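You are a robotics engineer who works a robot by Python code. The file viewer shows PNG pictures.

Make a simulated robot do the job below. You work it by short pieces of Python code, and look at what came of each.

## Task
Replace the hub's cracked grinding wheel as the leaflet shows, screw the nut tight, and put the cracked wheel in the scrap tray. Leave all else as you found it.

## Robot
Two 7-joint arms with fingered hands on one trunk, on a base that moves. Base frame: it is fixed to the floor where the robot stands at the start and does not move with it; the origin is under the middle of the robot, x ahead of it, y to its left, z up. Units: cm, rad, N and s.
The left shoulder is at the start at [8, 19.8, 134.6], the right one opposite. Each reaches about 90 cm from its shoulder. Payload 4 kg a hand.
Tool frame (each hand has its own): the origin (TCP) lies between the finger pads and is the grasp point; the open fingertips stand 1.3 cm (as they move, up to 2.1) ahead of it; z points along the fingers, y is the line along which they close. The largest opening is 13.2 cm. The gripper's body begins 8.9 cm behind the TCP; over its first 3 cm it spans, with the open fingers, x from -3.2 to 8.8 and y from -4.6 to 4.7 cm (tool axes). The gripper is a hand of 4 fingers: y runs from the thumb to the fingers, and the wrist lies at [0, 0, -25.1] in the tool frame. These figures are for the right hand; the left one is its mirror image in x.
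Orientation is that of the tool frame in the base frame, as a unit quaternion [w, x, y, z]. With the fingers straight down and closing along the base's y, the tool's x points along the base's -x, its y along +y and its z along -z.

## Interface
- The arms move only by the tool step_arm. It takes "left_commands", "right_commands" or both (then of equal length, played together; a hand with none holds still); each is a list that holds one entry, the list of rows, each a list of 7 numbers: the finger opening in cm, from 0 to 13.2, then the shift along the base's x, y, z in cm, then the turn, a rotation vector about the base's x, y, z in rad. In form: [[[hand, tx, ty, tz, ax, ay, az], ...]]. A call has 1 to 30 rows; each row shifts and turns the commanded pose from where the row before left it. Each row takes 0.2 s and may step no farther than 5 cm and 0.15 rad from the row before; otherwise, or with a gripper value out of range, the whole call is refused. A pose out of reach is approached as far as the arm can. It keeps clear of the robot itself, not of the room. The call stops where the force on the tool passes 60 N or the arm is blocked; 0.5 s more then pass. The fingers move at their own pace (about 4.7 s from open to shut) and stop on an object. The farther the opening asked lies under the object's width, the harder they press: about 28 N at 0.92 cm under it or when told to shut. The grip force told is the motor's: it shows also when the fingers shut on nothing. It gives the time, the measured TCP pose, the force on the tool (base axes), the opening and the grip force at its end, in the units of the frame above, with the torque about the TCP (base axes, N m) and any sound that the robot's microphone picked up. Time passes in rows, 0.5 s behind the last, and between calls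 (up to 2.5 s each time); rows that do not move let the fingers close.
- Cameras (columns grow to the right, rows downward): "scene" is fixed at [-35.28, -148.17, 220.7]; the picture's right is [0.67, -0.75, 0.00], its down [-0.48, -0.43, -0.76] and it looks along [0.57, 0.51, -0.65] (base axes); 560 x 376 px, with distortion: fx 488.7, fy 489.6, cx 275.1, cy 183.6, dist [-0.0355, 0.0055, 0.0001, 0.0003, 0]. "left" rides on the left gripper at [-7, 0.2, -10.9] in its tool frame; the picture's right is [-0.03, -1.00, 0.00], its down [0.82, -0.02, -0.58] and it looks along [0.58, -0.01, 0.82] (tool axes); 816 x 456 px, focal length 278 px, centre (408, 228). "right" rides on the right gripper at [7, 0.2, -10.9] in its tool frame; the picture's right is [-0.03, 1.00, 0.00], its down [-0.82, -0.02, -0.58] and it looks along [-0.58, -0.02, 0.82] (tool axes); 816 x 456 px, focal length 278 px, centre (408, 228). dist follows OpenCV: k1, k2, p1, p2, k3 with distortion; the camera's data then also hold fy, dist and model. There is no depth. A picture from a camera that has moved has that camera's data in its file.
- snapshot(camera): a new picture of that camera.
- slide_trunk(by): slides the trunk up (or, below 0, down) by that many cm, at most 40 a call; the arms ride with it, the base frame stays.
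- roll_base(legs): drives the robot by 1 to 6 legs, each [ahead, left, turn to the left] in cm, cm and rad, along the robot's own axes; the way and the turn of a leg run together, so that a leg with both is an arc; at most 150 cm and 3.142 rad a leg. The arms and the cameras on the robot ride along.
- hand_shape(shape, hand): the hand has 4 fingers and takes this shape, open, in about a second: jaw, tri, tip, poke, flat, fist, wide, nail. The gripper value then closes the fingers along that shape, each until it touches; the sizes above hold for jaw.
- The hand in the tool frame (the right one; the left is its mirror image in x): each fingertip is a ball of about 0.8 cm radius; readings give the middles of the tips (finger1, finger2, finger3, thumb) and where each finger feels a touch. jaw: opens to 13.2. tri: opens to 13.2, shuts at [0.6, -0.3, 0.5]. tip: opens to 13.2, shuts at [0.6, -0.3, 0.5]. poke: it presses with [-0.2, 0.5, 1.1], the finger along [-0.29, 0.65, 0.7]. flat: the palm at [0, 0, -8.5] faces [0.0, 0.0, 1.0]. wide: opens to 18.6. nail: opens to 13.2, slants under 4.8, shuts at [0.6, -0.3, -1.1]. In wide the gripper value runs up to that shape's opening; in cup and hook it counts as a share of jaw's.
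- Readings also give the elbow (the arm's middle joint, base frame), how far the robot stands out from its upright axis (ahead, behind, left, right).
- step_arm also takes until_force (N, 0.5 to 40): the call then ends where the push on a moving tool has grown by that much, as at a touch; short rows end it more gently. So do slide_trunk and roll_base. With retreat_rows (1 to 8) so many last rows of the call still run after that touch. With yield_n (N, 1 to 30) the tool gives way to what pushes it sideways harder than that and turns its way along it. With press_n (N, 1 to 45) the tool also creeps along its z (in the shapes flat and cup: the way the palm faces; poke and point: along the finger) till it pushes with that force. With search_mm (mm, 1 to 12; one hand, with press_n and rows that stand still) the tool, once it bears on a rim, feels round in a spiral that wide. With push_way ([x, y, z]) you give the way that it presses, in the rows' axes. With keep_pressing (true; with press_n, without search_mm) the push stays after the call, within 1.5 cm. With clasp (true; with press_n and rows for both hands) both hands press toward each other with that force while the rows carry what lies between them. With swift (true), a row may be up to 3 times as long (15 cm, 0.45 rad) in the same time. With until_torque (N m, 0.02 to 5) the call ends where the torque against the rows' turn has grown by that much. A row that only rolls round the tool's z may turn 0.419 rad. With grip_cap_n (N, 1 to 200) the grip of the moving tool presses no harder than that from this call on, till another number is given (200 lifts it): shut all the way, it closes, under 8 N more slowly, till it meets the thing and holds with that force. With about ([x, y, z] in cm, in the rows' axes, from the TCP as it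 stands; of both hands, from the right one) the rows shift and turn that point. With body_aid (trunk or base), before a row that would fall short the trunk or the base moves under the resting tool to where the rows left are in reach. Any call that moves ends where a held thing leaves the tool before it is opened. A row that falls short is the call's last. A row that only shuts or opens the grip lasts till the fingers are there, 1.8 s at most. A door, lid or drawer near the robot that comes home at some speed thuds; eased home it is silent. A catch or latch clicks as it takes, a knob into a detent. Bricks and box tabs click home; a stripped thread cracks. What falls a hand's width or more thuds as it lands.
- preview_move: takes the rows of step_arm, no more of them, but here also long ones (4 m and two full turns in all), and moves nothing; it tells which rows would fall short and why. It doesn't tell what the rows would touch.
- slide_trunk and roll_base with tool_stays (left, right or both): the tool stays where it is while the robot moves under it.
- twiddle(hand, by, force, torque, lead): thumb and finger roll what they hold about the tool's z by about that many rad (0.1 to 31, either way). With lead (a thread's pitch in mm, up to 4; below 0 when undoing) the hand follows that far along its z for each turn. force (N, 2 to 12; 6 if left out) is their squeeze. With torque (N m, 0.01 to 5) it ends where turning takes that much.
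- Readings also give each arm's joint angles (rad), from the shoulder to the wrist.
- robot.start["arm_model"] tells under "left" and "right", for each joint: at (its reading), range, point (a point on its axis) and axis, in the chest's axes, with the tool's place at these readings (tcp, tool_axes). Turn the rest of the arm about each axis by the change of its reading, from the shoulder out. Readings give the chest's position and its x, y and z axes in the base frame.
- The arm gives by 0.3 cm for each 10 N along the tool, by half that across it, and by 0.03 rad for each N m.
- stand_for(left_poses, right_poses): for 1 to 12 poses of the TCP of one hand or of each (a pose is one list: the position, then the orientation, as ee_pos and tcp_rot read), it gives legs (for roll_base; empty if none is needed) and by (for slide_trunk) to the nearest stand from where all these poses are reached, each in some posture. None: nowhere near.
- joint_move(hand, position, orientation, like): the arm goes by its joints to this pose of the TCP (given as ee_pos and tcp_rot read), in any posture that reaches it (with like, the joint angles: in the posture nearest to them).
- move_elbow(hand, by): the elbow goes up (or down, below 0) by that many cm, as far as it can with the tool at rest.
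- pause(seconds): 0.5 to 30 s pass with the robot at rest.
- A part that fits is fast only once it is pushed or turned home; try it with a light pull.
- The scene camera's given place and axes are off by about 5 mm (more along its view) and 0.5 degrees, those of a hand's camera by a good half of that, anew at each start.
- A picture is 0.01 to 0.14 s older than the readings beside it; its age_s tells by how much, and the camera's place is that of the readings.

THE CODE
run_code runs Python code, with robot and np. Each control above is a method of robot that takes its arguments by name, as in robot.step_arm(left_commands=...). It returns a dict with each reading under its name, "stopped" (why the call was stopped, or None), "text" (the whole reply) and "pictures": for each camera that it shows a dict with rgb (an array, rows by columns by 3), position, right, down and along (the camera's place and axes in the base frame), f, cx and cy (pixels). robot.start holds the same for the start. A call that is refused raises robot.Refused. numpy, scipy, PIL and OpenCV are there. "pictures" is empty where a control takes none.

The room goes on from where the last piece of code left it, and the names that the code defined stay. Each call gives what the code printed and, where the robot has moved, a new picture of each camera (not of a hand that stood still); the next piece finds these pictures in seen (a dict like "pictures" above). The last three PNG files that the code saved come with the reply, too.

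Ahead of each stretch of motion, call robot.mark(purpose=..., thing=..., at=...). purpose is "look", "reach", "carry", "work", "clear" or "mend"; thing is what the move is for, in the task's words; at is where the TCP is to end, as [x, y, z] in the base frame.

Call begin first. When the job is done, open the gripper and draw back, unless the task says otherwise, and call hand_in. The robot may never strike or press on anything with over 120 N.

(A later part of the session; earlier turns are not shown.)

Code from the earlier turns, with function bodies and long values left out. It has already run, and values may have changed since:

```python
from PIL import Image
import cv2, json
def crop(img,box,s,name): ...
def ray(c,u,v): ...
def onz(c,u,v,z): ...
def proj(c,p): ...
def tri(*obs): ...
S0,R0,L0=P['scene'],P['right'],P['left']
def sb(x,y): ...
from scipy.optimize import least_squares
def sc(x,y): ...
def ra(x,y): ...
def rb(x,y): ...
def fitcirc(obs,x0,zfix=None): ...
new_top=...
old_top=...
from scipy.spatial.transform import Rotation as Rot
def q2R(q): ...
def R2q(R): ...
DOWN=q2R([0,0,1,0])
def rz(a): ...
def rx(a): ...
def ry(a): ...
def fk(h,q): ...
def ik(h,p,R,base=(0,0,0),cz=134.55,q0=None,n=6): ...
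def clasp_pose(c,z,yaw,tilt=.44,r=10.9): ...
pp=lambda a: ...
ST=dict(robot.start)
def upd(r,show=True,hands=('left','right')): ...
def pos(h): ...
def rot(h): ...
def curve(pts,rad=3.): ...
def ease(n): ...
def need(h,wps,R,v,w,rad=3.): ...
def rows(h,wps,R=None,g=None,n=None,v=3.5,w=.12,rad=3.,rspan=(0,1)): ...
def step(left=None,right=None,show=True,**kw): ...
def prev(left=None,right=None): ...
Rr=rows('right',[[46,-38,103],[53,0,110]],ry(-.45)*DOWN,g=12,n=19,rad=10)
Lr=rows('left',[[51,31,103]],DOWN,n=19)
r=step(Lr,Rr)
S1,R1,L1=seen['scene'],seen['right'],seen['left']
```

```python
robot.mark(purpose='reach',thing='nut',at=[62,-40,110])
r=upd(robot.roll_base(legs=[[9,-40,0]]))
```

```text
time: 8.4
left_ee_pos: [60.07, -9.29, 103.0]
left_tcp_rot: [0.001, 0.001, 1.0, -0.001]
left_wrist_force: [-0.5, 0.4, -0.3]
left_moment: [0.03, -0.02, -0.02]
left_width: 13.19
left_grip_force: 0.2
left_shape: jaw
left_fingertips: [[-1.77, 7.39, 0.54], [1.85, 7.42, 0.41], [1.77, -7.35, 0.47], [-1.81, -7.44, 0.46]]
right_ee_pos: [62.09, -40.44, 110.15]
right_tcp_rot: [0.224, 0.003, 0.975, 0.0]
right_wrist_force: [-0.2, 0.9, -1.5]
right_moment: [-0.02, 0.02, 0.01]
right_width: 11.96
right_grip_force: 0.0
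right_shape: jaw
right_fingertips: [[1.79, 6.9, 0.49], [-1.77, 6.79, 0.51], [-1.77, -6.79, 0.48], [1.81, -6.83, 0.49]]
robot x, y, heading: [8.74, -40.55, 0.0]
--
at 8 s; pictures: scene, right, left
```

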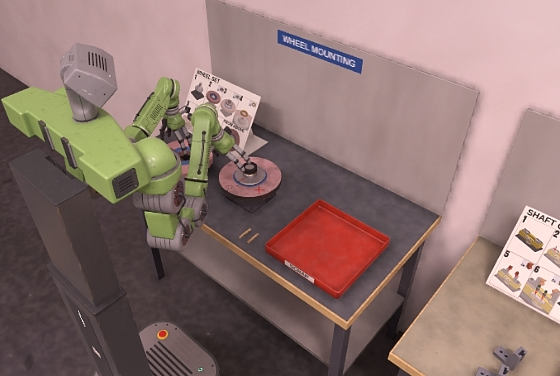

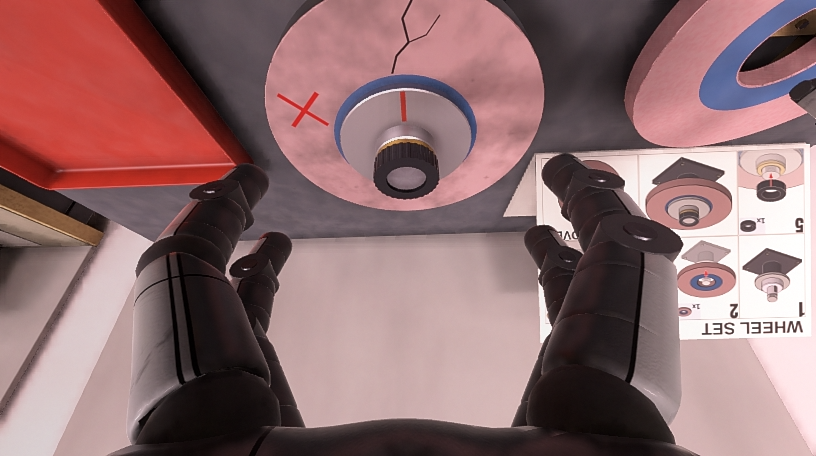

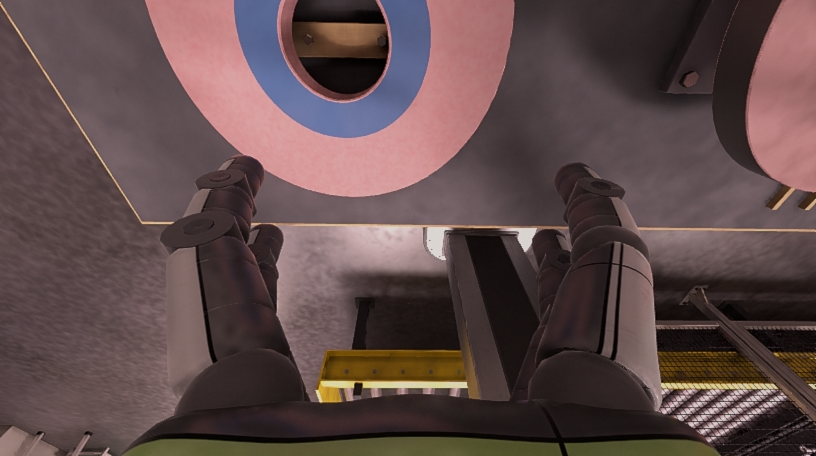

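```python
S2,R2,L2=seen['scene'],seen['right'],seen['left']
crop(R2['rgb'],(325,65,485,215),7,'a.png')
crop(L2['rgb'],(220,0,450,150),5,'b.png')
crop(R2['rgb'],(0,0,280,260),4,'c.png')
print({k:v for k,v in R2.items() if k!='rgb'})
```

```text
{'position': array([ 51.14, -40.22, 116.92]), 'right': array([0.0279, 0.9995, 0.0134]), 'down': array([ 0.4832, -0.0253,  0.8752]), 'along': array([ 0.8751, -0.018 , -0.4836]), 'f': 278.1, 'cx': 408.0, 'cy': 228.0, 'age_s': 0.019}
at 8 s; pictures: a.png, b.png, c.png
```

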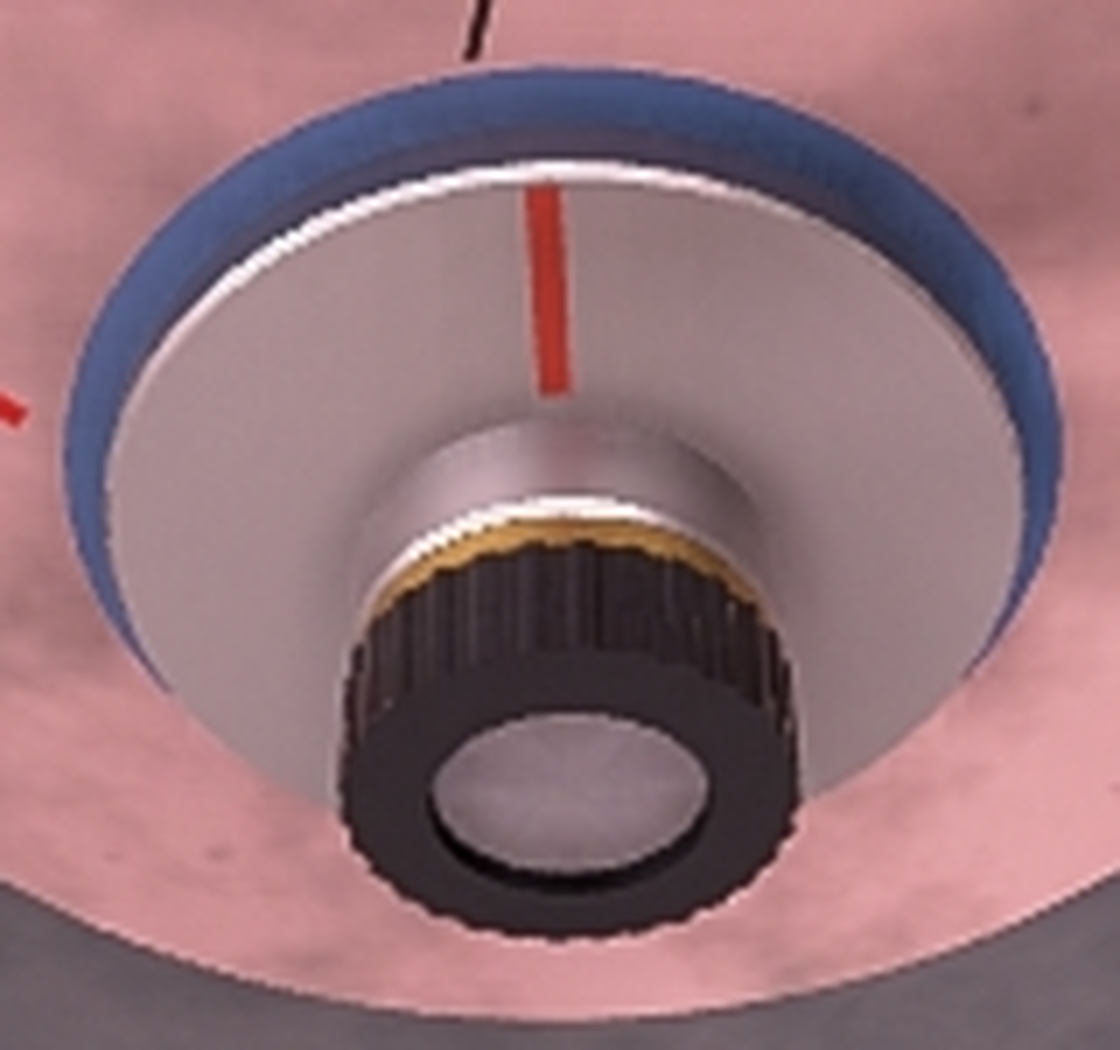

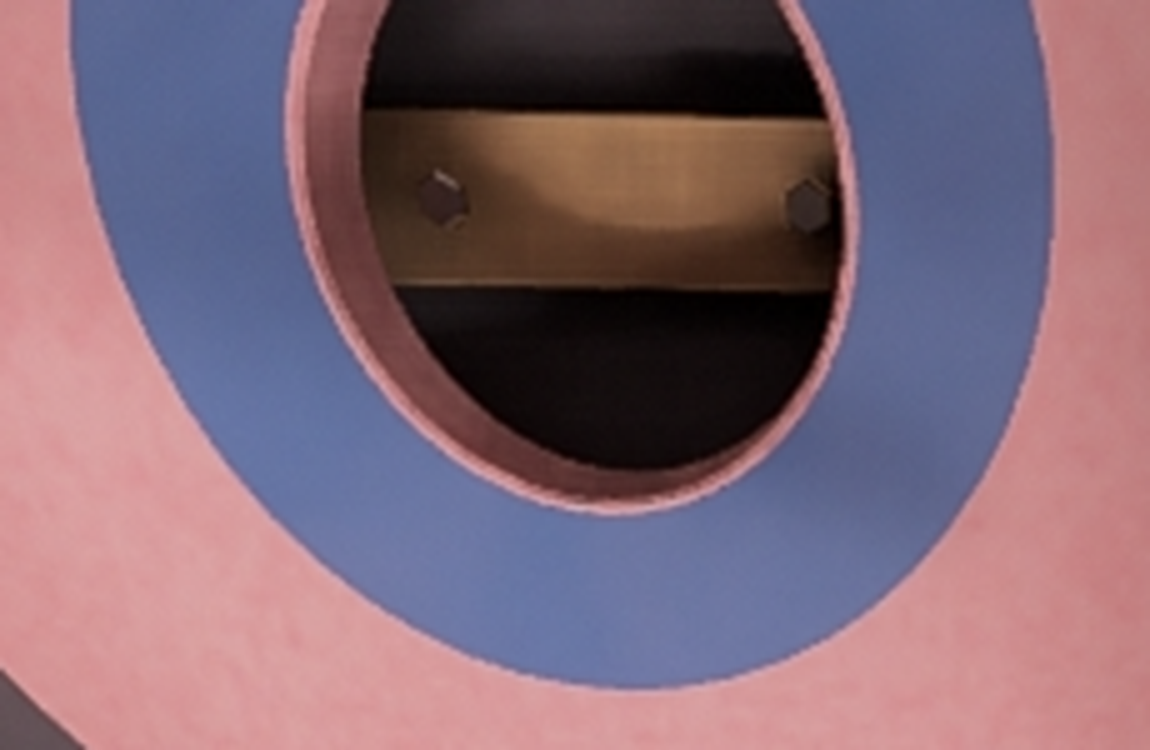

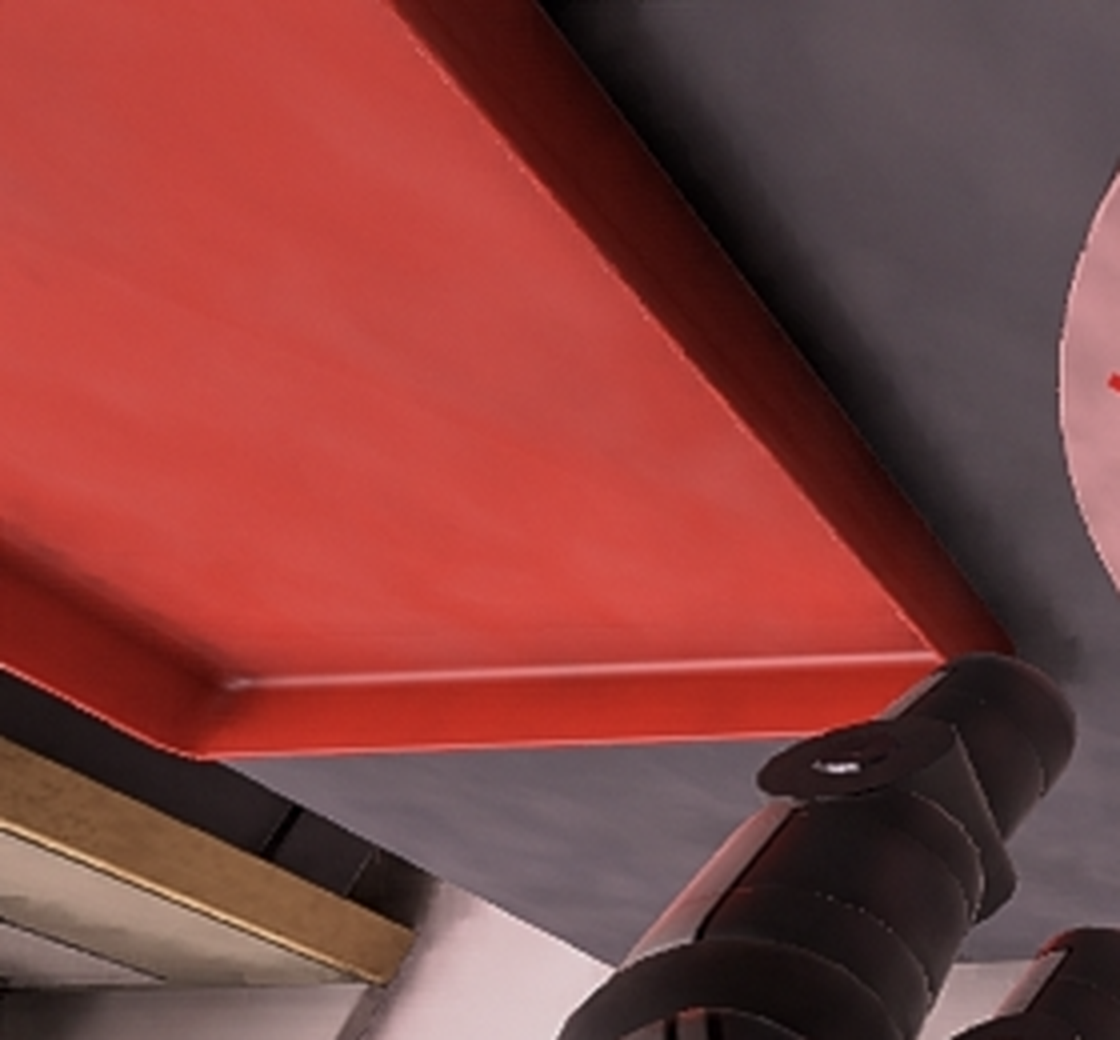

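```python
from scipy.ndimage import map_coordinates
for c in (R0,R1,R2): c['cam']='right'
for c in (L0,L1,L2): c['cam']='left'
for c in (S0,S1,S2): c['cam']='scene'
def Z(c,x0,y0,s): return lambda pts:[(c,x0+(x+.5)/s-.5,y0+(y+.5)/s-.5) for x,y in pts]
r2a=Z(R2,325,65,7);l2b=Z(L2,220,0,5);r1b=Z(R1,0,80,5);r1c=Z(R1,250,0,5);r2c=Z(R2,0,0,4)
raw=lambda c,pts:[(c,x,y) for x,y in pts]
OBS={
 ('hub','wtop'):old_top+r1b([(0,257),(200,300),(400,368),(600,452),(800,545),(930,610)])+r2a([(100,925),(300,995),(560,1022),(850,980),(1100,880)])+raw(R2,[(265,95),(544,95),(290,30),(520,30)])+raw(L2,[(747,130),(778,10),(760,165),(800,189)]),
 ('hub','wbot'):r1b([(0,161),(200,195),(400,252),(600,322),(800,415),(960,525)])+[ra(370,545),ra(500,497),ra(680,480),ra(850,497),ra(970,540)]+raw(L2,[(712,120),(738,5),(725,155)]),
 ('hub','blot'):r2a([(65,450),(150,240),(330,110),(550,65),(800,110),(980,250),(1063,440),(1020,610),(120,630)])+r1b([(36,505),(130,458),(300,472),(500,528),(700,620),(798,705)]),
 ('hub','ftop'):r2a([(105,510),(190,310),(350,198),(550,159),(760,195),(930,310),(1025,500),(950,690),(860,775),(200,715),(300,785)])+r1b([(55,545),(200,503),(400,535),(600,610),(730,690),(760,735),(650,772),(130,625)]),
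 ('hub','btop'):r2a([(565,495),(450,525),(680,522),(380,590),(755,585)])+r1b([(240,660),(320,650),(420,668),(520,710)]),
 ('hub','bbot'):r2a([(565,412),(440,448),(690,445),(750,505)])+r1b([(290,605),(360,598),(480,622),(590,685)]),
 ('hub','washb'):r2a([(565,519),(460,541),(670,538),(385,600),(750,598)])+r1b([(250,668),(320,664),(420,682),(520,725)]),
 ('hub','nbot'):r2a([(565,543),(460,565),(680,565),(380,620),(765,618)])+r1b([(240,680),(320,682),(420,700),(530,750)]),
 ('hub','ntop'):r2a([(570,648),(440,675),(700,672),(340,790),(803,785),(420,895),(570,940),(720,895)])+r1b([(167,755),(250,738),(400,762),(500,808),(518,835),(430,850),(300,828),(200,788)])+[sb(660,221),sb(616,247),sb(702,247)],
 ('hub','nhole'):r2a([(570,712),(427,795),(711,790),(570,893),(470,865),(670,862)])+r1b([(243,770),(330,767),(430,797),(460,820),(400,828),(300,805)]),
 ('new','ntop_'):[o for o in new_top if o[0] is not S0]+r1c([(560,126),(300,180),(130,310),(58,520),(150,760),(350,920),(620,992),(900,940),(1080,770),(1134,590),(1060,370),(850,195)])+raw(L2,[(145,0),(180,95),(280,177),(355,196),(440,165),(495,85),(514,10)])+raw(R2,[(634,120),(655,65),(700,5),(700,147),(760,135)]),
 ('new','nbot_'):r1c([(560,57),(350,100),(200,210),(800,105),(960,215)])+[rb(280,235),rb(450,197),rb(600,190),rb(750,230)]+raw(R2,[(625,95),(645,45),(675,5)]),
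 ('new','nblot'):r1c([(585,443),(400,510),(331,630),(420,795),(630,878),(830,805),(892,680),(800,515)])+l2b([(71,30),(120,270),(270,515),(450,648),(630,690),(850,625),(1000,430),(1054,180)])+raw(L0,[(283,0),(352,26),(420,0)])+[rb(290,455),rb(500,410),rb(640,465),rb(450,600)],
 ('new','nblin'):r1c([(605,558),(449,670),(630,812),(781,695),(500,590),(720,595),(510,775)])+l2b([(284,120),(340,335),(470,470),(615,516),(780,445),(858,230),(820,50)]),
}
def adj(c,o):
    A=np.array([c['right'],c['down'],c['along']],float).T;u,_,vt=np.linalg.svd(A);A=u@vt
    B=A@Rot.from_rotvec(o[3:]).as_matrix();d=dict(c)
    d.update(position=np.array(c['position'])+A@o[:3],right=B[:,0],down=B[:,1],along=B[:,2]);return d
TH=np.linspace(0,2*np.pi,361)
def circ(cx,cy,r,z,th=TH): return np.stack([cx+r*np.cos(th),cy+r*np.sin(th),np.full_like(th,z)],1)
def cdist(c,C,uv):
    q=proj(c,C);i=((q[None,:-1]-uv[:,None])**2).sum(2).argmin(1)
    t=q[i+1]-q[i];t/=np.linalg.norm(t,axis=1)[:,None];n=np.stack([-t[:,1],t[:,0]],1)
    return ((uv-q[i])*n).sum(1),n
CEN={'hub':[70.6,-40.1],'new':[66.6,-3.5]}
CIR={'wtop':[12.5,96.4],'wbot':[12.5,94],'blot':[6.5,96.4],'ftop':[6,97.4],'btop':[2.7,99],'bbot':[2.7,97.4],'washb':[2.6,99],'nbot':[2.7,99.5],'ntop':[2.7,101.5],'nhole':[1.7,101.5],'ntop_':[12.5,91],'nbot_':[12.5,88.5],'nblot':[6.5,91],'nblin':[3.8,91]}
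OFF={k:np.zeros(6) for k in ('left','right','scene')}
PTS={}  # name -> list of obs
PXYZ={}
def ties(ci):
    return [(ci['wtop'][0]-ci['wbot'][0])*20,(ci['ntop_'][0]-ci['nbot_'][0])*20,(ci['wtop'][1]-ci['blot'][1])*20,(ci['ntop'][1]-ci['nhole'][1])*20,(ci['ntop'][0]-ci['nbot'][0])*20,(ci['btop'][0]-ci['bbot'][0])*20,(ci['ftop'][1]+.1-ci['bbot'][1])*10,(ci['ntop_'][1]-ci['nblot'][1])*20,(ci['ntop_'][1]-ci['nblin'][1])*20]
def bundle():
    ck,rk,ok,pk=list(CEN),list(CIR),list(OFF),list(PTS)
    G=[]
    for (a,b),obs in OBS.items():
        ids={}
        for c,u,v in obs: ids.setdefault(id(c),(c,[]))[1].append((u,v))
        G+=[(a,b,c,np.array(uv)) for c,uv in ids.values()]
    def un(x):
        i=0;out=[]
        for ks,n in ((ck,2),(rk,2),(ok,6),(pk,3)):
            out.append({k:x[i+n*j:i+n*j+n] for j,k in enumerate(ks)});i+=n*len(ks)
        return out
    def f(x):
        ce,ci,of,pt=un(x);res=[];cache={}
        def A(c):
            if id(c) not in cache: cache[id(c)]=adj(c,of[c['cam']])
            return cache[id(c)]
        for a,b,c,uv in G: res+=list(cdist(A(c),circ(*ce[a],*ci[b]),uv)[0])
        for k in pk:
            for c,u,v in PTS[k]: res+=list(proj(A(c),pt[k])[0]-[u,v])
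        for k in ok:
            s=1.8 if k=='scene' else 1;res+=list(of[k][:3]/.25/s)+list(of[k][3:]/.005/s)
        return np.array(res+ties(ci))
    x0=np.concatenate([CEN[k] for k in ck]+[CIR[k] for k in rk]+[OFF[k] for k in ok]+[tri(*PTS[k])[0] for k in pk])
    r=least_squares(f,x0,loss='soft_l1',x_scale='jac',max_nfev=30)
    ce,ci,of,pt=un(r.x);CEN.update(ce);CIR.update(ci);OFF.update(of);PXYZ.update(pt)
    print('rms',np.sqrt((r.fun**2).mean()).round(2))
    for d in (ce,ci,pt): print({k:v.round(2).tolist() for k,v in d.items()})
    print({k:v.round(3).tolist() for k,v in of.items()})
PTS['plateFLtop']=[ra(847,325)]+r1b([(672,112)])
PTS['plateFLbot']=[ra(843,300)]+r1b([(688,86)])
PTS['plateFRtop']=[ra(448,337)]+r1b([(80,136)])
PTS['plateFRbot']=[ra(450,313)]+r1b([(105,111)])
PTS['corner']=[(L0,86,181),(L1,476,158.5),(L2,143,221.5)]
PTS['trayfar']=r2c([(195,760)])+[sc(957,457)]
bundle()
```

```text
rms 0.8
{'hub': [70.43, -40.71], 'new': [66.23, -4.15]}
{'wtop': [12.46, 96.19], 'wbot': [12.5, 93.78], 'blot': [6.78, 96.21], 'ftop': [6.17, 96.95], 'btop': [2.79, 98.51], 'bbot': [2.78, 97.0], 'washb': [2.73, 98.81], 'nbot': [2.89, 99.34], 'ntop': [2.89, 100.96], 'nhole': [1.8, 100.95], 'ntop_': [12.48, 90.31], 'nbot_': [12.45, 87.84], 'nblot': [6.77, 90.31], 'nblin': [4.02, 90.32]}
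{'plateFLtop': [62.95, -33.26, 86.14], 'plateFLbot': [62.88, -33.23, 85.21], 'plateFRtop': [63.04, -48.18, 86.21], 'plateFRbot': [63.02, -48.18, 85.26], 'corner': [46.69, 23.34, 85.12], 'trayfar': [84.75, -97.81, 89.06]}
{'left': [-0.014, 0.188, -0.186, -0.003, 0.004, 0.003], 'right': [-0.03, -0.227, -0.207, 0.004, 0.001, 0.004], 'scene': [0.009, 0.015, 0.039, -0.003, 0.002, -0.0]}
at 8 s; pictures: none, as the robot has not moved
```

```python
def snap(key,rng=1.5,only=None):
    a,b=key;out=[]
    for c,u,v in OBS[key]:
        if only is not None and c is not only: out.append((c,u,v));continue
        d,n=cdist(adj(c,OFF[c['cam']]),circ(*CEN[a],*CIR[b]),np.array([[u,v]]));n=n[0];t=np.array([n[1],-n[0]])
        s=np.arange(-rng-1,rng+1.01,.25);im=c['rgb'].astype(float)
        pr=np.mean([np.stack([map_coordinates(im[...,k],[v+s*n[1]+j*t[1],u+s*n[0]+j*t[0]],order=1,mode='nearest') for k in range(3)],1) for j in (-1.5,0,1.5)],0)
        g=np.linalg.norm(pr[8:]-pr[:-8],axis=1);w=np.clip(g-.85*g.max(),0,None);o=(s[4:-4]*w).sum()/w.sum()
        out.append((c,u+o*n[0],v+o*n[1]))
    OBS[key]=out
for k in OBS:
    if k[1] in ('wtop','blot','ntop_','nblot','nbot_'): snap(k)
bundle()
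def C(c): return adj(c,OFF[c['cam']])
def overlay(c,box,s,name,curves=(),balls=(),pts=()):
    im=np.array(Image.fromarray(c['rgb']).crop(box).resize((int((box[2]-box[0])*s),int((box[3]-box[1])*s)),Image.LANCZOS));a=C(c)
    T=lambda p:((proj(a,p)+.5-box[:2])*s-.5)
    for cu in curves:
        for q in T(cu)[::4]: cv2.circle(im,tuple(int(round(x)) for x in q),1,(0,255,0),-1)
    for p,r in balls:
        d=p-a['position'];L=np.linalg.norm(d);d/=L;e1=np.cross(d,a['down']);e1/=np.linalg.norm(e1);e2=np.cross(d,e1);rr=r/np.sqrt(1-(r/L)**2)
        for q in T(p+rr*(np.outer(np.cos(TH),e1)+np.outer(np.sin(TH),e2)))[::8]: cv2.circle(im,tuple(int(round(x)) for x in q),1,(0,255,255),-1)
    for p in pts: cv2.drawMarker(im,tuple(int(round(x)) for x in T(np.array(p,float))[0]),(255,255,0),cv2.MARKER_CROSS,14,1)
    Image.fromarray(im).save(name)
def tips(h): return pos(h)+rot(h).apply(np.array(ST[h+'_fingertips']))
overlay(R2,(200,60,620,300),3.5,'a.png',[circ(*CEN['hub'],*CIR[k]) for k in ('wtop','blot','ftop','ntop','nhole')],[(p,.8) for p in tips('right')])
overlay(L2,(200,0,620,300),3.5,'b.png',[circ(*CEN['new'],*CIR[k]) for k in ('ntop_','nblot','nblin')],[(p,.8) for p in tips('left')])
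```

```text
rms 0.72
{'hub': [70.57, -40.66], 'new': [66.38, -4.14]}
{'wtop': [12.5, 96.21], 'wbot': [12.53, 93.83], 'blot': [6.76, 96.21], 'ftop': [6.17, 96.98], 'btop': [2.79, 98.53], 'bbot': [2.78, 97.03], 'washb': [2.73, 98.84], 'nbot': [2.89, 99.37], 'ntop': [2.89, 100.99], 'nhole': [1.8, 100.98], 'ntop_': [12.51, 90.36], 'nbot_': [12.5, 87.88], 'nblot': [6.79, 90.37], 'nblin': [4.03, 90.37]}
{'plateFLtop': [63.11, -33.2, 86.16], 'plateFLbot': [63.04, -33.17, 85.23], 'plateFRtop': [63.21, -48.14, 86.22], 'plateFRbot': [63.2, -48.13, 85.27], 'corner': [46.85, 23.38, 85.19], 'trayfar': [84.98, -97.85, 89.03]}
{'left': [0.007, 0.095, -0.294, -0.002, 0.002, 0.003], 'right': [0.006, -0.168, -0.124, 0.002, 0.002, 0.004], 'scene': [0.031, 0.022, -0.001, -0.002, 0.002, -0.0]}
at 8 s; pictures: a.png, b.png
```

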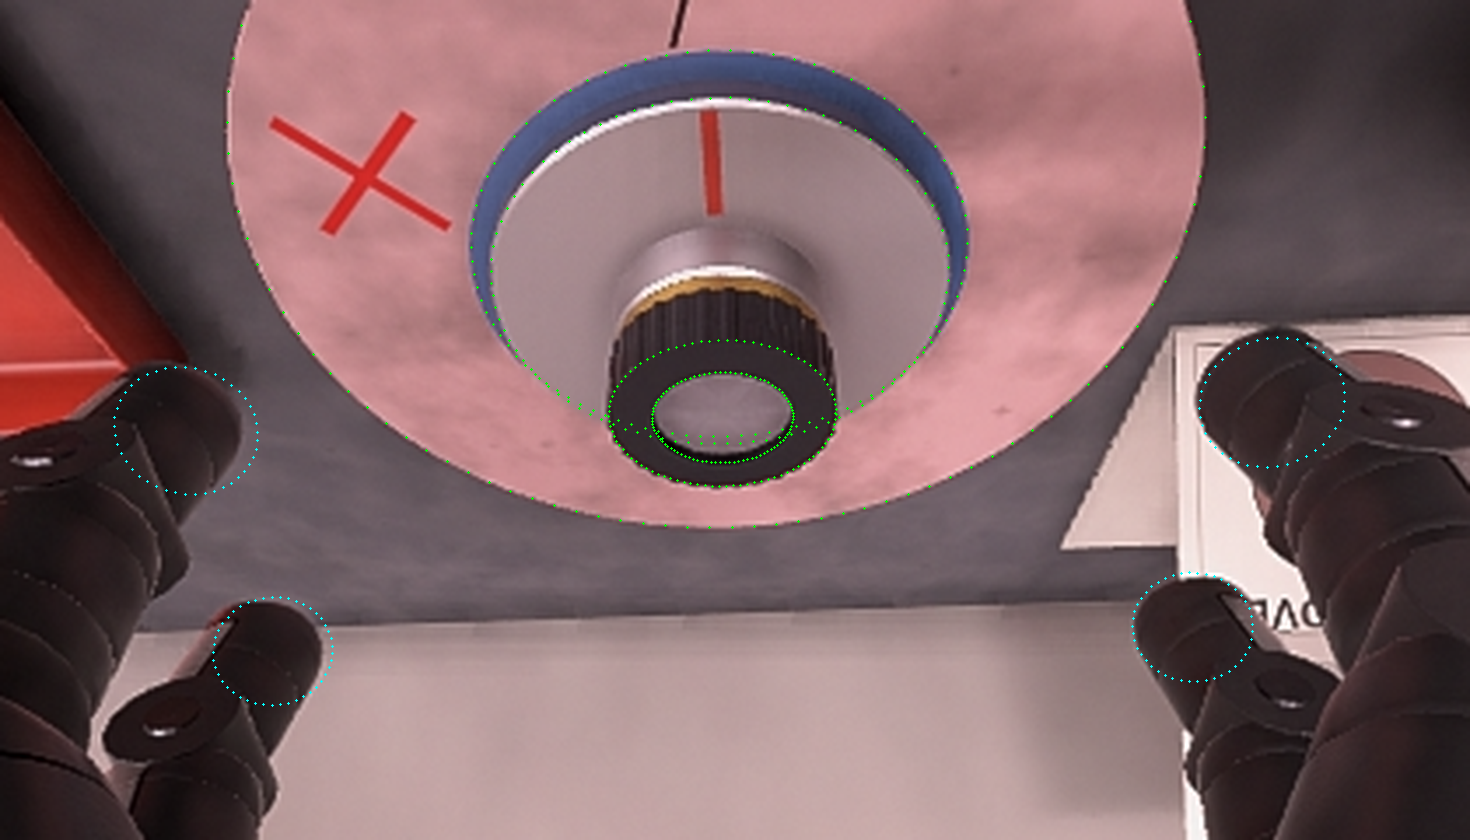

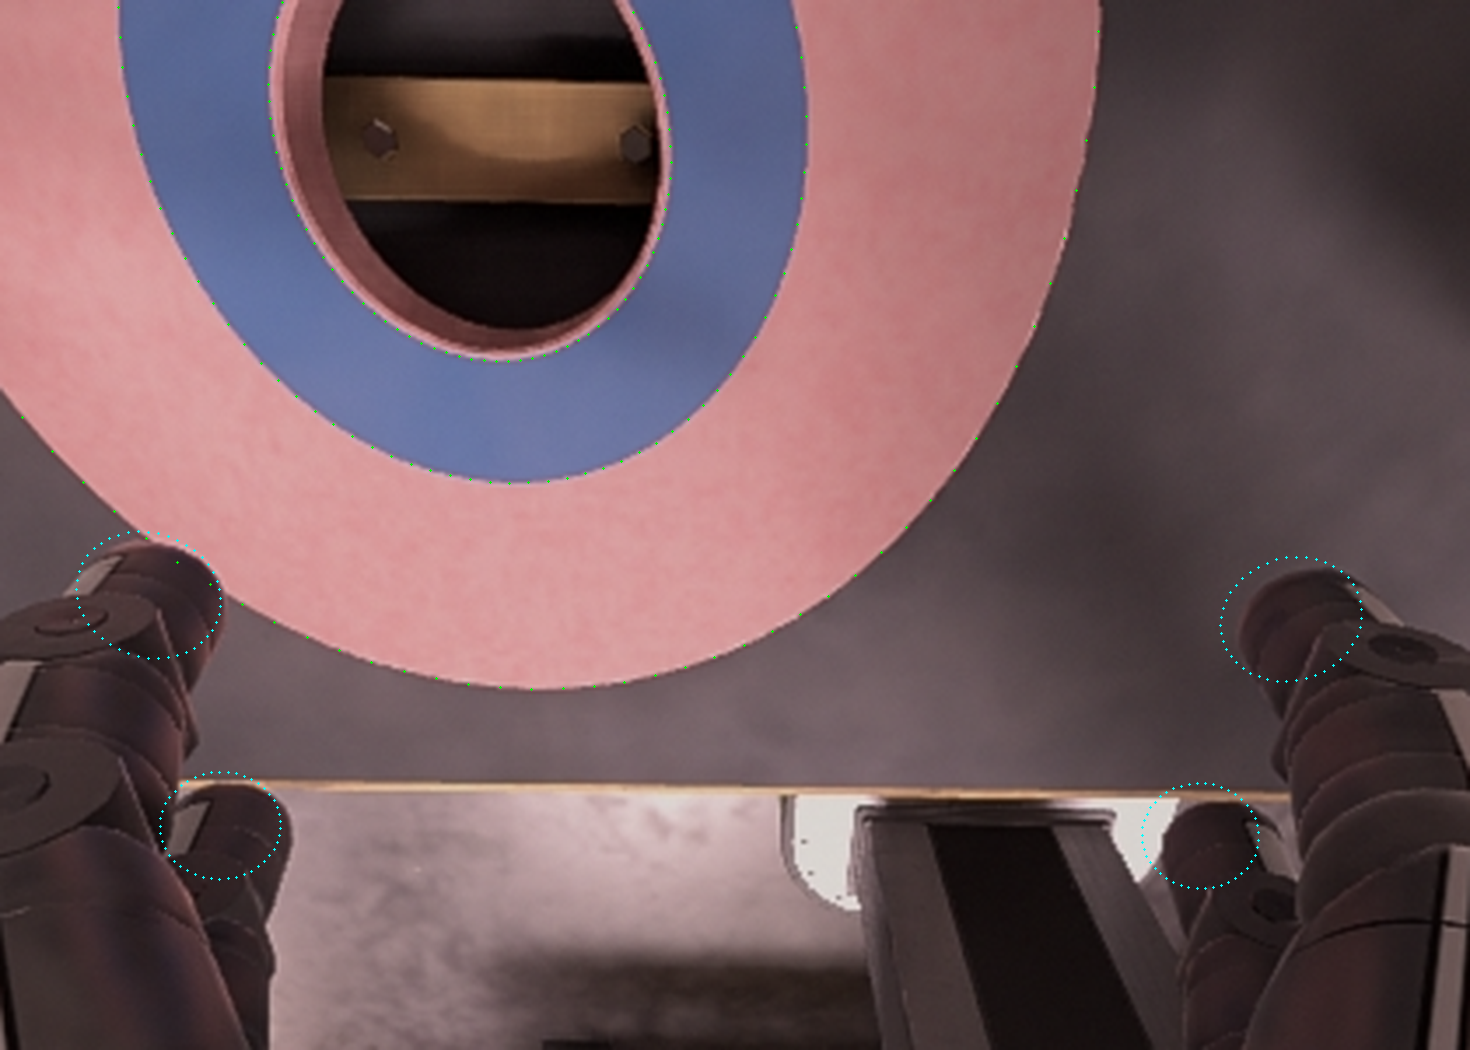

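```python
HUB=np.array([70.55,-40.67])
Rr=rows('right',[[*HUB,108],[*HUB,104]],rz(-1.75)*DOWN,g=7.2,rad=4,w=.14)
print(len(Rr));p=prev(None,Rr)
if 'every row' in p['text']:
    robot.mark(purpose='reach',thing='nut',at=[*map(float,HUB),100.75])
    r=step(None,Rr);print(r['right_joint angles'],r['chest position'])
```

```text
16
every row is in reach
right fingertips at the last pose, as now bent (base frame): [[77.5, -40.0, 103.5], [76.9, -43.5, 103.5], [63.5, -41.1, 103.5], [64.1, -37.5, 103.5]]
time: 12.6
right_ee_pos: [70.5, -40.57, 104.22]
right_tcp_rot: [0.0, 0.769, 0.64, 0.0]
right_wrist_force: [0.1, 0.2, 0.4]
right_moment: [0.02, -0.02, -0.01]
right_width: 7.19
right_grip_force: 0.1
right_shape: jaw
right_fingertips: [[1.83, 4.37, 0.47], [-1.78, 4.34, 0.51], [-1.82, -4.43, 0.43], [1.83, -4.39, 0.63]]
robot x, y, heading: [8.74, -40.54, 0.0]
--
[-0.353, 0.759, 0.316, 0.995, 1.819, 2.89, 2.351] [9.4, -40.33, 134.91]
at 13 s; pictures: scene, right
```

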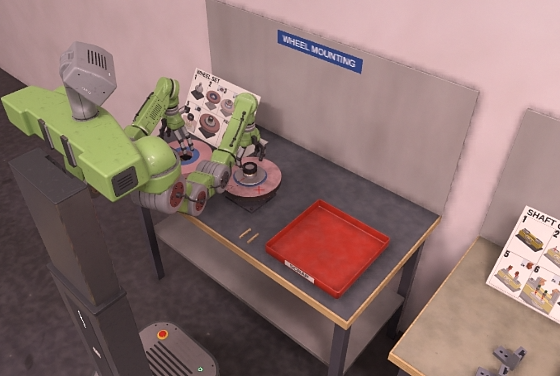

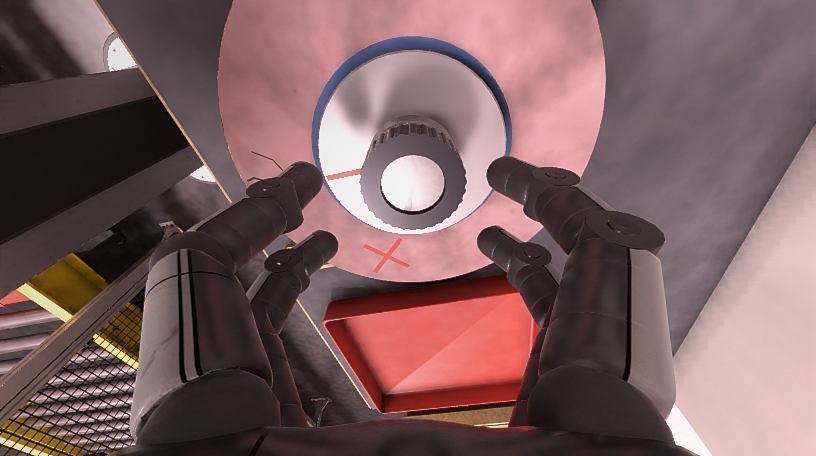

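```python
R3=seen['right'];R3['cam']='right'
def addarc(key,c,degs,rng=2.5):
    q=proj(C(c),circ(*CEN[key[0]],*CIR[key[1]],np.radians(np.array(degs,float))))
    OBS.setdefault(key,[]).extend([(c,u,v) for u,v in q if 4<u<812 and 4<v<452]);snap(key,rng,only=c)
overlay(R3,(290,20,540,290),4.5,'a.png',[circ(*CEN['hub'],*CIR[k]) for k in ('wtop','blot','ftop','ntop','nhole')],[(p,.8) for p in tips('right')])
print(proj(C(R3),circ(*CEN['hub'],*CIR['wtop'],np.radians(np.arange(0,360,15.)))).round(0).tolist())
crop(R3['rgb'],(300,260,560,430),5,'b.png')
```

```text
[[599.0, 120.0], [602.0, 65.0], [587.0, 6.0], [552.0, -50.0], [497.0, -93.0], [427.0, -113.0], [354.0, -105.0], [291.0, -70.0], [246.0, -18.0], [223.0, 41.0], [218.0, 98.0], [228.0, 149.0], [248.0, 191.0], [273.0, 225.0], [303.0, 251.0], [335.0, 268.0], [369.0, 279.0], [403.0, 284.0], [437.0, 282.0], [470.0, 273.0], [503.0, 259.0], [534.0, 236.0], [562.0, 206.0], [585.0, 167.0]]
at 13 s; pictures: a.png, b.png
```

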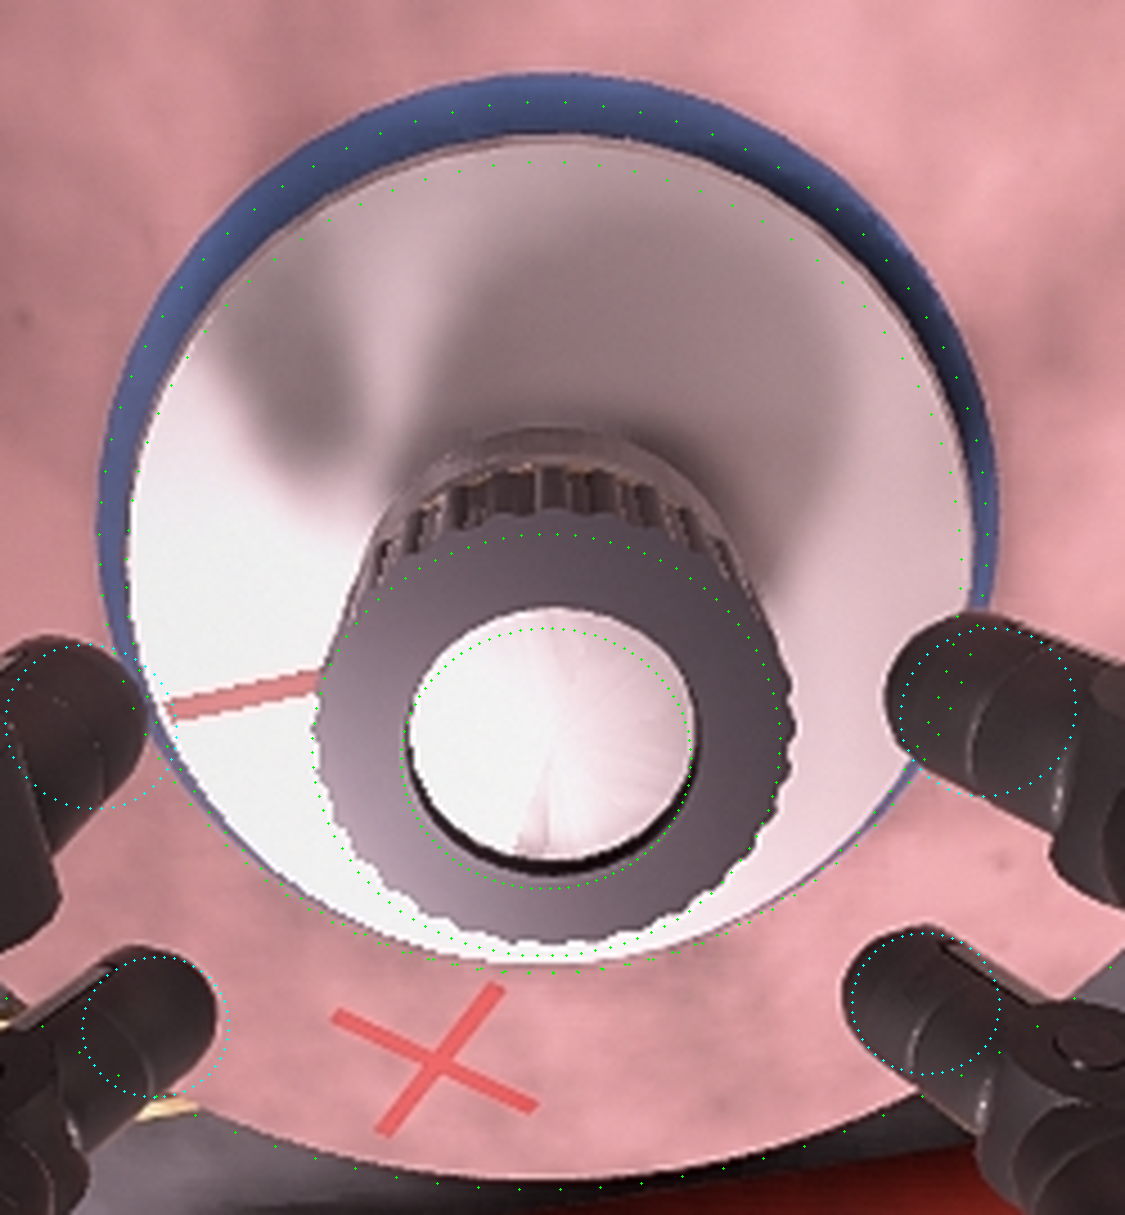

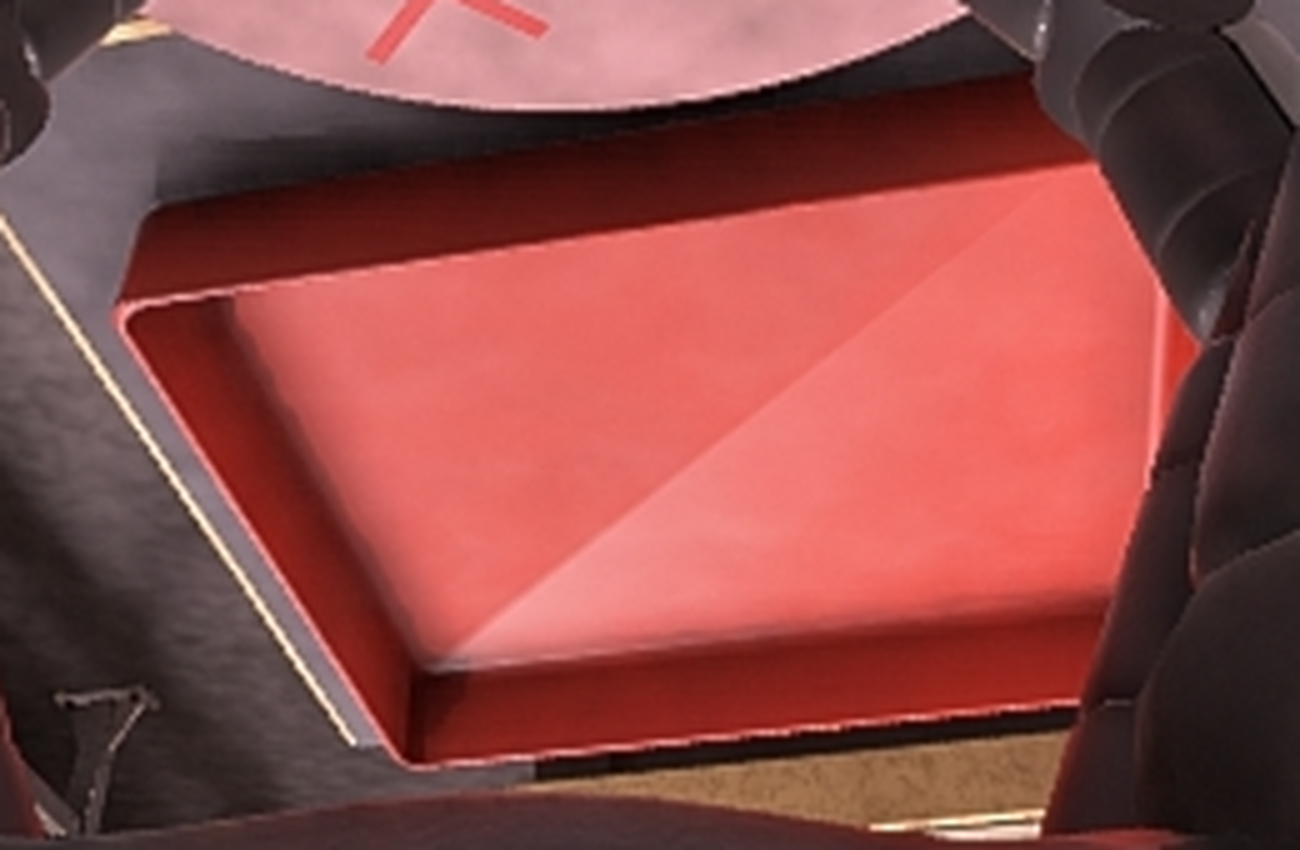

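```python
r3a=Z(R3,290,20,4.5);r3b=Z(R3,300,260,5)
OBS[('hub','blot')]+=r3a([(555,72),(350,118),(190,255),(98,520),(760,122),(920,270),(999,510),(230,838),(870,828)])
OBS[('hub','ftop')]+=r3a([(555,134),(350,180),(200,320),(128,550),(760,188),(905,325),(973,550),(300,888),(550,965),(800,888)])
OBS[('hub','ntop')]+=r3a([(553,511),(315,730),(795,728),(550,943),(390,890),(715,888)])
OBS[('hub','nhole')]+=r3a([(555,607),(404,740),(701,740),(550,877)])
OBS[('hub','wtop')]+=r3a([(540,1181),(300,1146),(800,1130)])+raw(R3,[(217,80),(230,10),(606,80),(595,10),(592,150),(228,150)])
for k in ('blot','wtop','ftop'): snap(('hub',k),1.5,only=R3)
PTS['trayFL']=r3b([(118,315)])+[sc(547,475)]
PTS['trayFR']=r3b([(408,768)])+[sc(785,640)]
VIEW={}
def toolcam(c,h):
    R=rot(h).inv();d=dict(c);d.update(position=R.apply(c['position']-pos(h)),right=R.apply(c['right']),down=R.apply(c['down']),along=R.apply(c['along']));return d
TC={'right':toolcam(R3,'right'),'left':toolcam(L2,'left')}
print({h:{k:np.round(TC[h][k],3).tolist() for k in ('position','right','down','along')} for h in TC})
# fingertip outline points (tool frame ball centre, pixels)
TIPO=[('right',[1.8,-4.4,.5],r3a([(50,634),(110,655),(147,715)])),('right',[1.8,4.4,.5],r3a([(975,611),(915,635),(885,695)])),
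      ('right',[-1.8,-4.4,.5],r3a([(140,945),(195,968),(217,1015)])),('right',[-1.8,4.4,.5],r3a([(920,925),(865,945),(841,995)]))]
l2c=Z(L2,200,0,3.5)
TIPO+=[('left',[-1.8,7.4,.5],l2c([(150,541),(200,558),(225,600)])),('left',[-1.8,-7.4,.5],l2c([(1320,570),(1262,590),(1238,635)])),('left',[1.8,7.4,.5],l2c([(230,784),(272,795),(292,830)])),('left',[1.8,-7.4,.5],l2c([(1225,802),(1180,815),(1161,850)]))]
def bundle(show=True):
    ck,rk,ok,pk=list(CEN),list(CIR),list(OFF),list(PTS)
    G=[]
    for (a,b),obs in OBS.items():
        ids={}
        for c,u,v in obs: ids.setdefault(id(c),(c,[]))[1].append((u,v))
        G+=[(a,b,c,np.array(uv)) for c,uv in ids.values()]
    for g in G:
        if g[2]['cam']!='scene': VIEW.setdefault(id(g[2]),np.zeros(6))
    vk=list(VIEW)
    def un(x):
        i=0;out=[]
        for ks,n in ((ck,2),(rk,2),(ok,6),(pk,3),(vk,6)):
            out.append({k:x[i+n*j:i+n*j+n] for j,k in enumerate(ks)});i+=n*len(ks)
        return out
    def f(x):
        ce,ci,of,pt,vw=un(x);res=[];cache={}
        def A(c):
            if id(c) not in cache: cache[id(c)]=adj(c,of[c['cam']]+vw.get(id(c),0))
            return cache[id(c)]
        for a,b,c,uv in G: res+=list(1.5*cdist(A(c),circ(*ce[a],*ci[b]),uv)[0])
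        for k in pk:
            for c,u,v in PTS[k]: res+=list(proj(A(c),pt[k])[0]-[u,v])
        for k in ok:
            s=1.8 if k=='scene' else 1;res+=list(of[k][:3]/.25/s)+list(of[k][3:]/.005/s)
        for k in vk: res+=list(vw[k][:3]/.06)+list(vw[k][3:]/.002)
        tc={h:adj(TC[h],of[h]) for h in TC}
        for h,p,ob in TIPO:
            for _,u,v in ob:
                o,d=ray(tc[h],u,v);res.append((np.linalg.norm(np.cross(p-o,d))-.8)/.06)
        return np.array(res+ties(ci))
    x0=np.concatenate([CEN[k] for k in ck]+[CIR[k] for k in rk]+[OFF[k] for k in ok]+[tri(*PTS[k])[0] for k in pk]+[VIEW[k] for k in vk])
    r=least_squares(f,x0,loss='soft_l1',x_scale='jac',max_nfev=14)
    ce,ci,of,pt,vw=un(r.x);CEN.update(ce);CIR.update(ci);OFF.update(of);PXYZ.update(pt);VIEW.update(vw)
    print('rms',np.sqrt((r.fun**2).mean()).round(2))
    for d in (ce,ci,pt): print({k:v.round(2).tolist() for k,v in d.items()})
    print({k:v.round(3).tolist() for k,v in of.items()})
    print([v.round(3).tolist() for v in vw.values()])
bundle()
```

```text
{'right': {'position': [6.938, 0.071, -10.71], 'right': [-0.023, 1.0, 0.002], 'down': [-0.816, -0.018, -0.577], 'along': [-0.577, -0.015, 0.816]}, 'left': {'position': [-7.044, 0.02, -10.932], 'right': [-0.026, -1.0, 0.001], 'down': [0.815, -0.022, -0.579], 'along': [0.579, -0.014, 0.815]}}
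rms 1.08
{'hub': [70.63, -40.63], 'new': [66.44, -4.11]}
{'wtop': [12.5, 96.18], 'wbot': [12.54, 93.82], 'blot': [6.78, 96.21], 'ftop': [6.19, 96.99], 'btop': [2.79, 98.54], 'bbot': [2.77, 97.02], 'washb': [2.73, 98.84], 'nbot': [2.9, 99.39], 'ntop': [2.91, 101.02], 'nhole': [1.81, 101.0], 'ntop_': [12.5, 90.36], 'nbot_': [12.49, 87.88], 'nblot': [6.79, 90.38], 'nblin': [4.02, 90.38]}
{'plateFLtop': [63.16, -33.18, 86.15], 'plateFLbot': [63.09, -33.15, 85.22], 'plateFRtop': [63.25, -48.11, 86.2], 'plateFRbot': [63.24, -48.11, 85.25], 'corner': [46.92, 23.48, 85.11], 'trayfar': [85.01, -97.74, 89.16], 'trayFL': [52.26, -65.71, 89.31], 'trayFR': [52.27, -98.23, 88.99]}
{'left': [-0.079, 0.01, -0.292, -0.001, 0.001, 0.003], 'right': [0.058, -0.125, -0.086, 0.002, 0.002, 0.005], 'scene': [0.032, -0.001, 0.037, -0.002, 0.002, -0.002]}
[[-0.015, -0.009, 0.017, 0.001, -0.0, 0.001], [-0.008, -0.003, -0.015, 0.0, -0.0, 0.0], [-0.006, -0.011, -0.007, 0.0, -0.0, -0.002], [0.031, 0.037, -0.018, -0.001, 0.001, 0.0], [-0.086, 0.08, 0.122, -0.002, -0.0, 0.001], [0.03, 0.031, 0.003, -0.0, 0.0, 0.001]]
at 13 s; pictures: none, as the robot has not moved
```

```python
HUB=np.array([70.6,-40.6])
s=robot.snapshot(camera='right');print(s.keys());print(s['text'][:600])
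if 'right_ee_pos' in s: upd(s,False)
else: ST['right_ee_pos']=[70.55,-40.67,104.0]
print(pos('right'))
Rr=rows('right',[[*HUB,100.75]],rz(-1.75)*DOWN,g=6.2,n=4)+[[3.8,0,0,0,0,0,0]]*3
r=step(None,Rr)
```

```text
dict_keys(['stopped', 'text', 'taken', 'pictures'])
taken
[ 70.55 -40.67 104.  ]
time: 15.2
right_ee_pos: [70.7, -40.47, 100.67]
right_tcp_rot: [0.001, 0.766, 0.643, -0.001]
right_wrist_force: [6.4, -0.6, -0.6]
right_mean force: [5.19, -0.39, 0.03]
right_moment: [-0.02, -0.03, 0.01]
right_width: 4.45
right_grip_force: 20.6
right_shape: jaw
right_fingertips: [[1.75, 3.05, 0.43], [-1.81, 3.0, 0.36], [-1.84, -2.76, 0.41], [1.9, -2.68, 0.46]]
right_touch: [[1.53, 2.58, 0.33], [-1.54, 2.61, 0.37], [-1.6, -2.3, 0.44], [1.63, -2.21, 0.45]]
robot x, y, heading: [8.75, -40.55, 0.0]
--
at 15 s; pictures: scene, right
```

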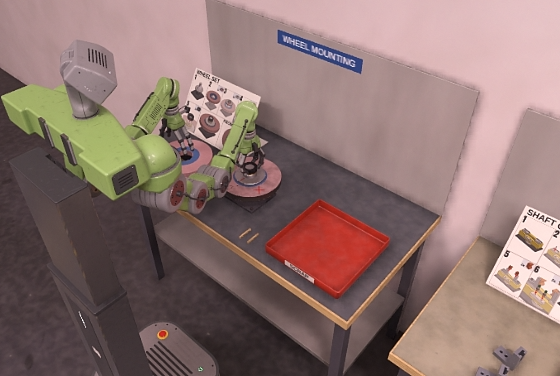

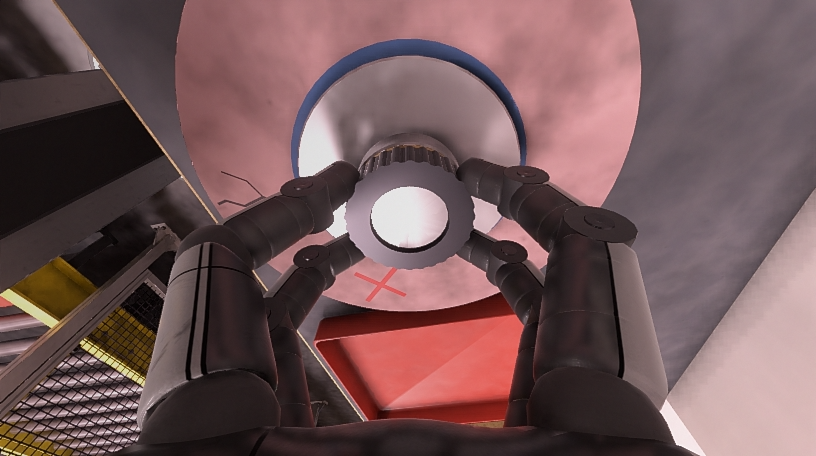

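```python
R4=seen['right'];R4['cam']='right'
robot.mark(purpose='work',thing='nut',at=[70.8,-40.55,100.8])
Rr=[[3.3,.15,-.04,0,0,0,0]]+[[3.3,0,0,0.004,0,0,.1]]*6
r=step(None,Rr,until_torque=2.0);print(r['right_joint angles'])
```

```text
time: 17.0
right_ee_pos: [70.72, -40.57, 100.64]
right_tcp_rot: [0.001, 0.541, 0.841, 0.002]
right_wrist_force: [0.3, -0.6, 0.0]
right_moment: [-0.06, 0.07, -0.08]
right_width: 4.4
right_grip_force: 28.3
right_shape: jaw
right_fingertips: [[1.84, 2.91, 0.41], [-1.81, 3.0, 0.36], [-1.84, -2.76, 0.41], [1.9, -2.68, 0.46]]
right_touch: [[1.63, 2.53, 0.42], [-1.61, 2.58, 0.44], [-1.6, -2.32, 0.43], [1.56, -2.27, 0.36]]
robot x, y, heading: [8.74, -40.54, 0.0]
--
[-0.351, 0.744, 0.244, 1.011, 2.044, 2.639, 1.969]
at 17 s; pictures: scene, right
```

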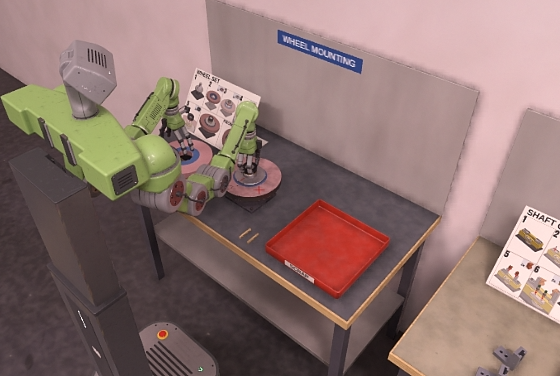

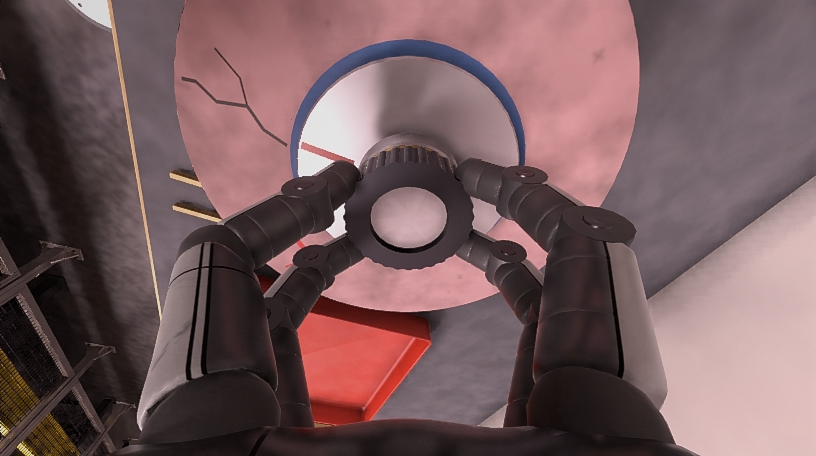

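```python
def roll(g,a,w=.38):
    for n in range(1,31):
        d=np.diff(ease(n))*a
        if np.abs(d).max()<=w: break
    return [[g,0,0,0,0,0,float(x)] for x in d]
Rr=roll(3.3,4.7,.34);p=prev(None,Rr)
if 'every row' in p['text']:
    r=step(None,Rr,press_n=3,push_way=[0,0,1]);print(r['right_joint angles'])
```

```text
every row is in reach
right fingertips at the last pose, as now bent (base frame): [[73.5, -42.4, 100.3], [70.2, -44.0, 100.3], [68.0, -38.8, 100.3], [71.4, -37.3, 100.3]]
time: 20.9
right_ee_pos: [70.87, -40.5, 100.85]
right_tcp_rot: [-0.001, 0.978, 0.208, 0.0]
right_wrist_force: [5.9, 0.5, -2.8]
right_moment: [0.05, -0.02, 0.0]
right_width: 4.42
right_grip_force: 27.9
right_shape: jaw
right_fingertips: [[1.84, 2.91, 0.41], [-1.88, 2.98, 0.42], [-1.81, -2.87, 0.39], [1.9, -2.68, 0.46]]
right_touch: [[1.51, 2.57, 0.34], [-1.66, 2.55, 0.32], [-1.63, -2.35, 0.42], [1.57, -2.34, 0.39]]
robot x, y, heading: [8.74, -40.54, 0.0]
--
[-0.351, 0.574, 0.925, 0.276, 2.36, 2.211, -2.423]
at 21 s; pictures: scene, right
```

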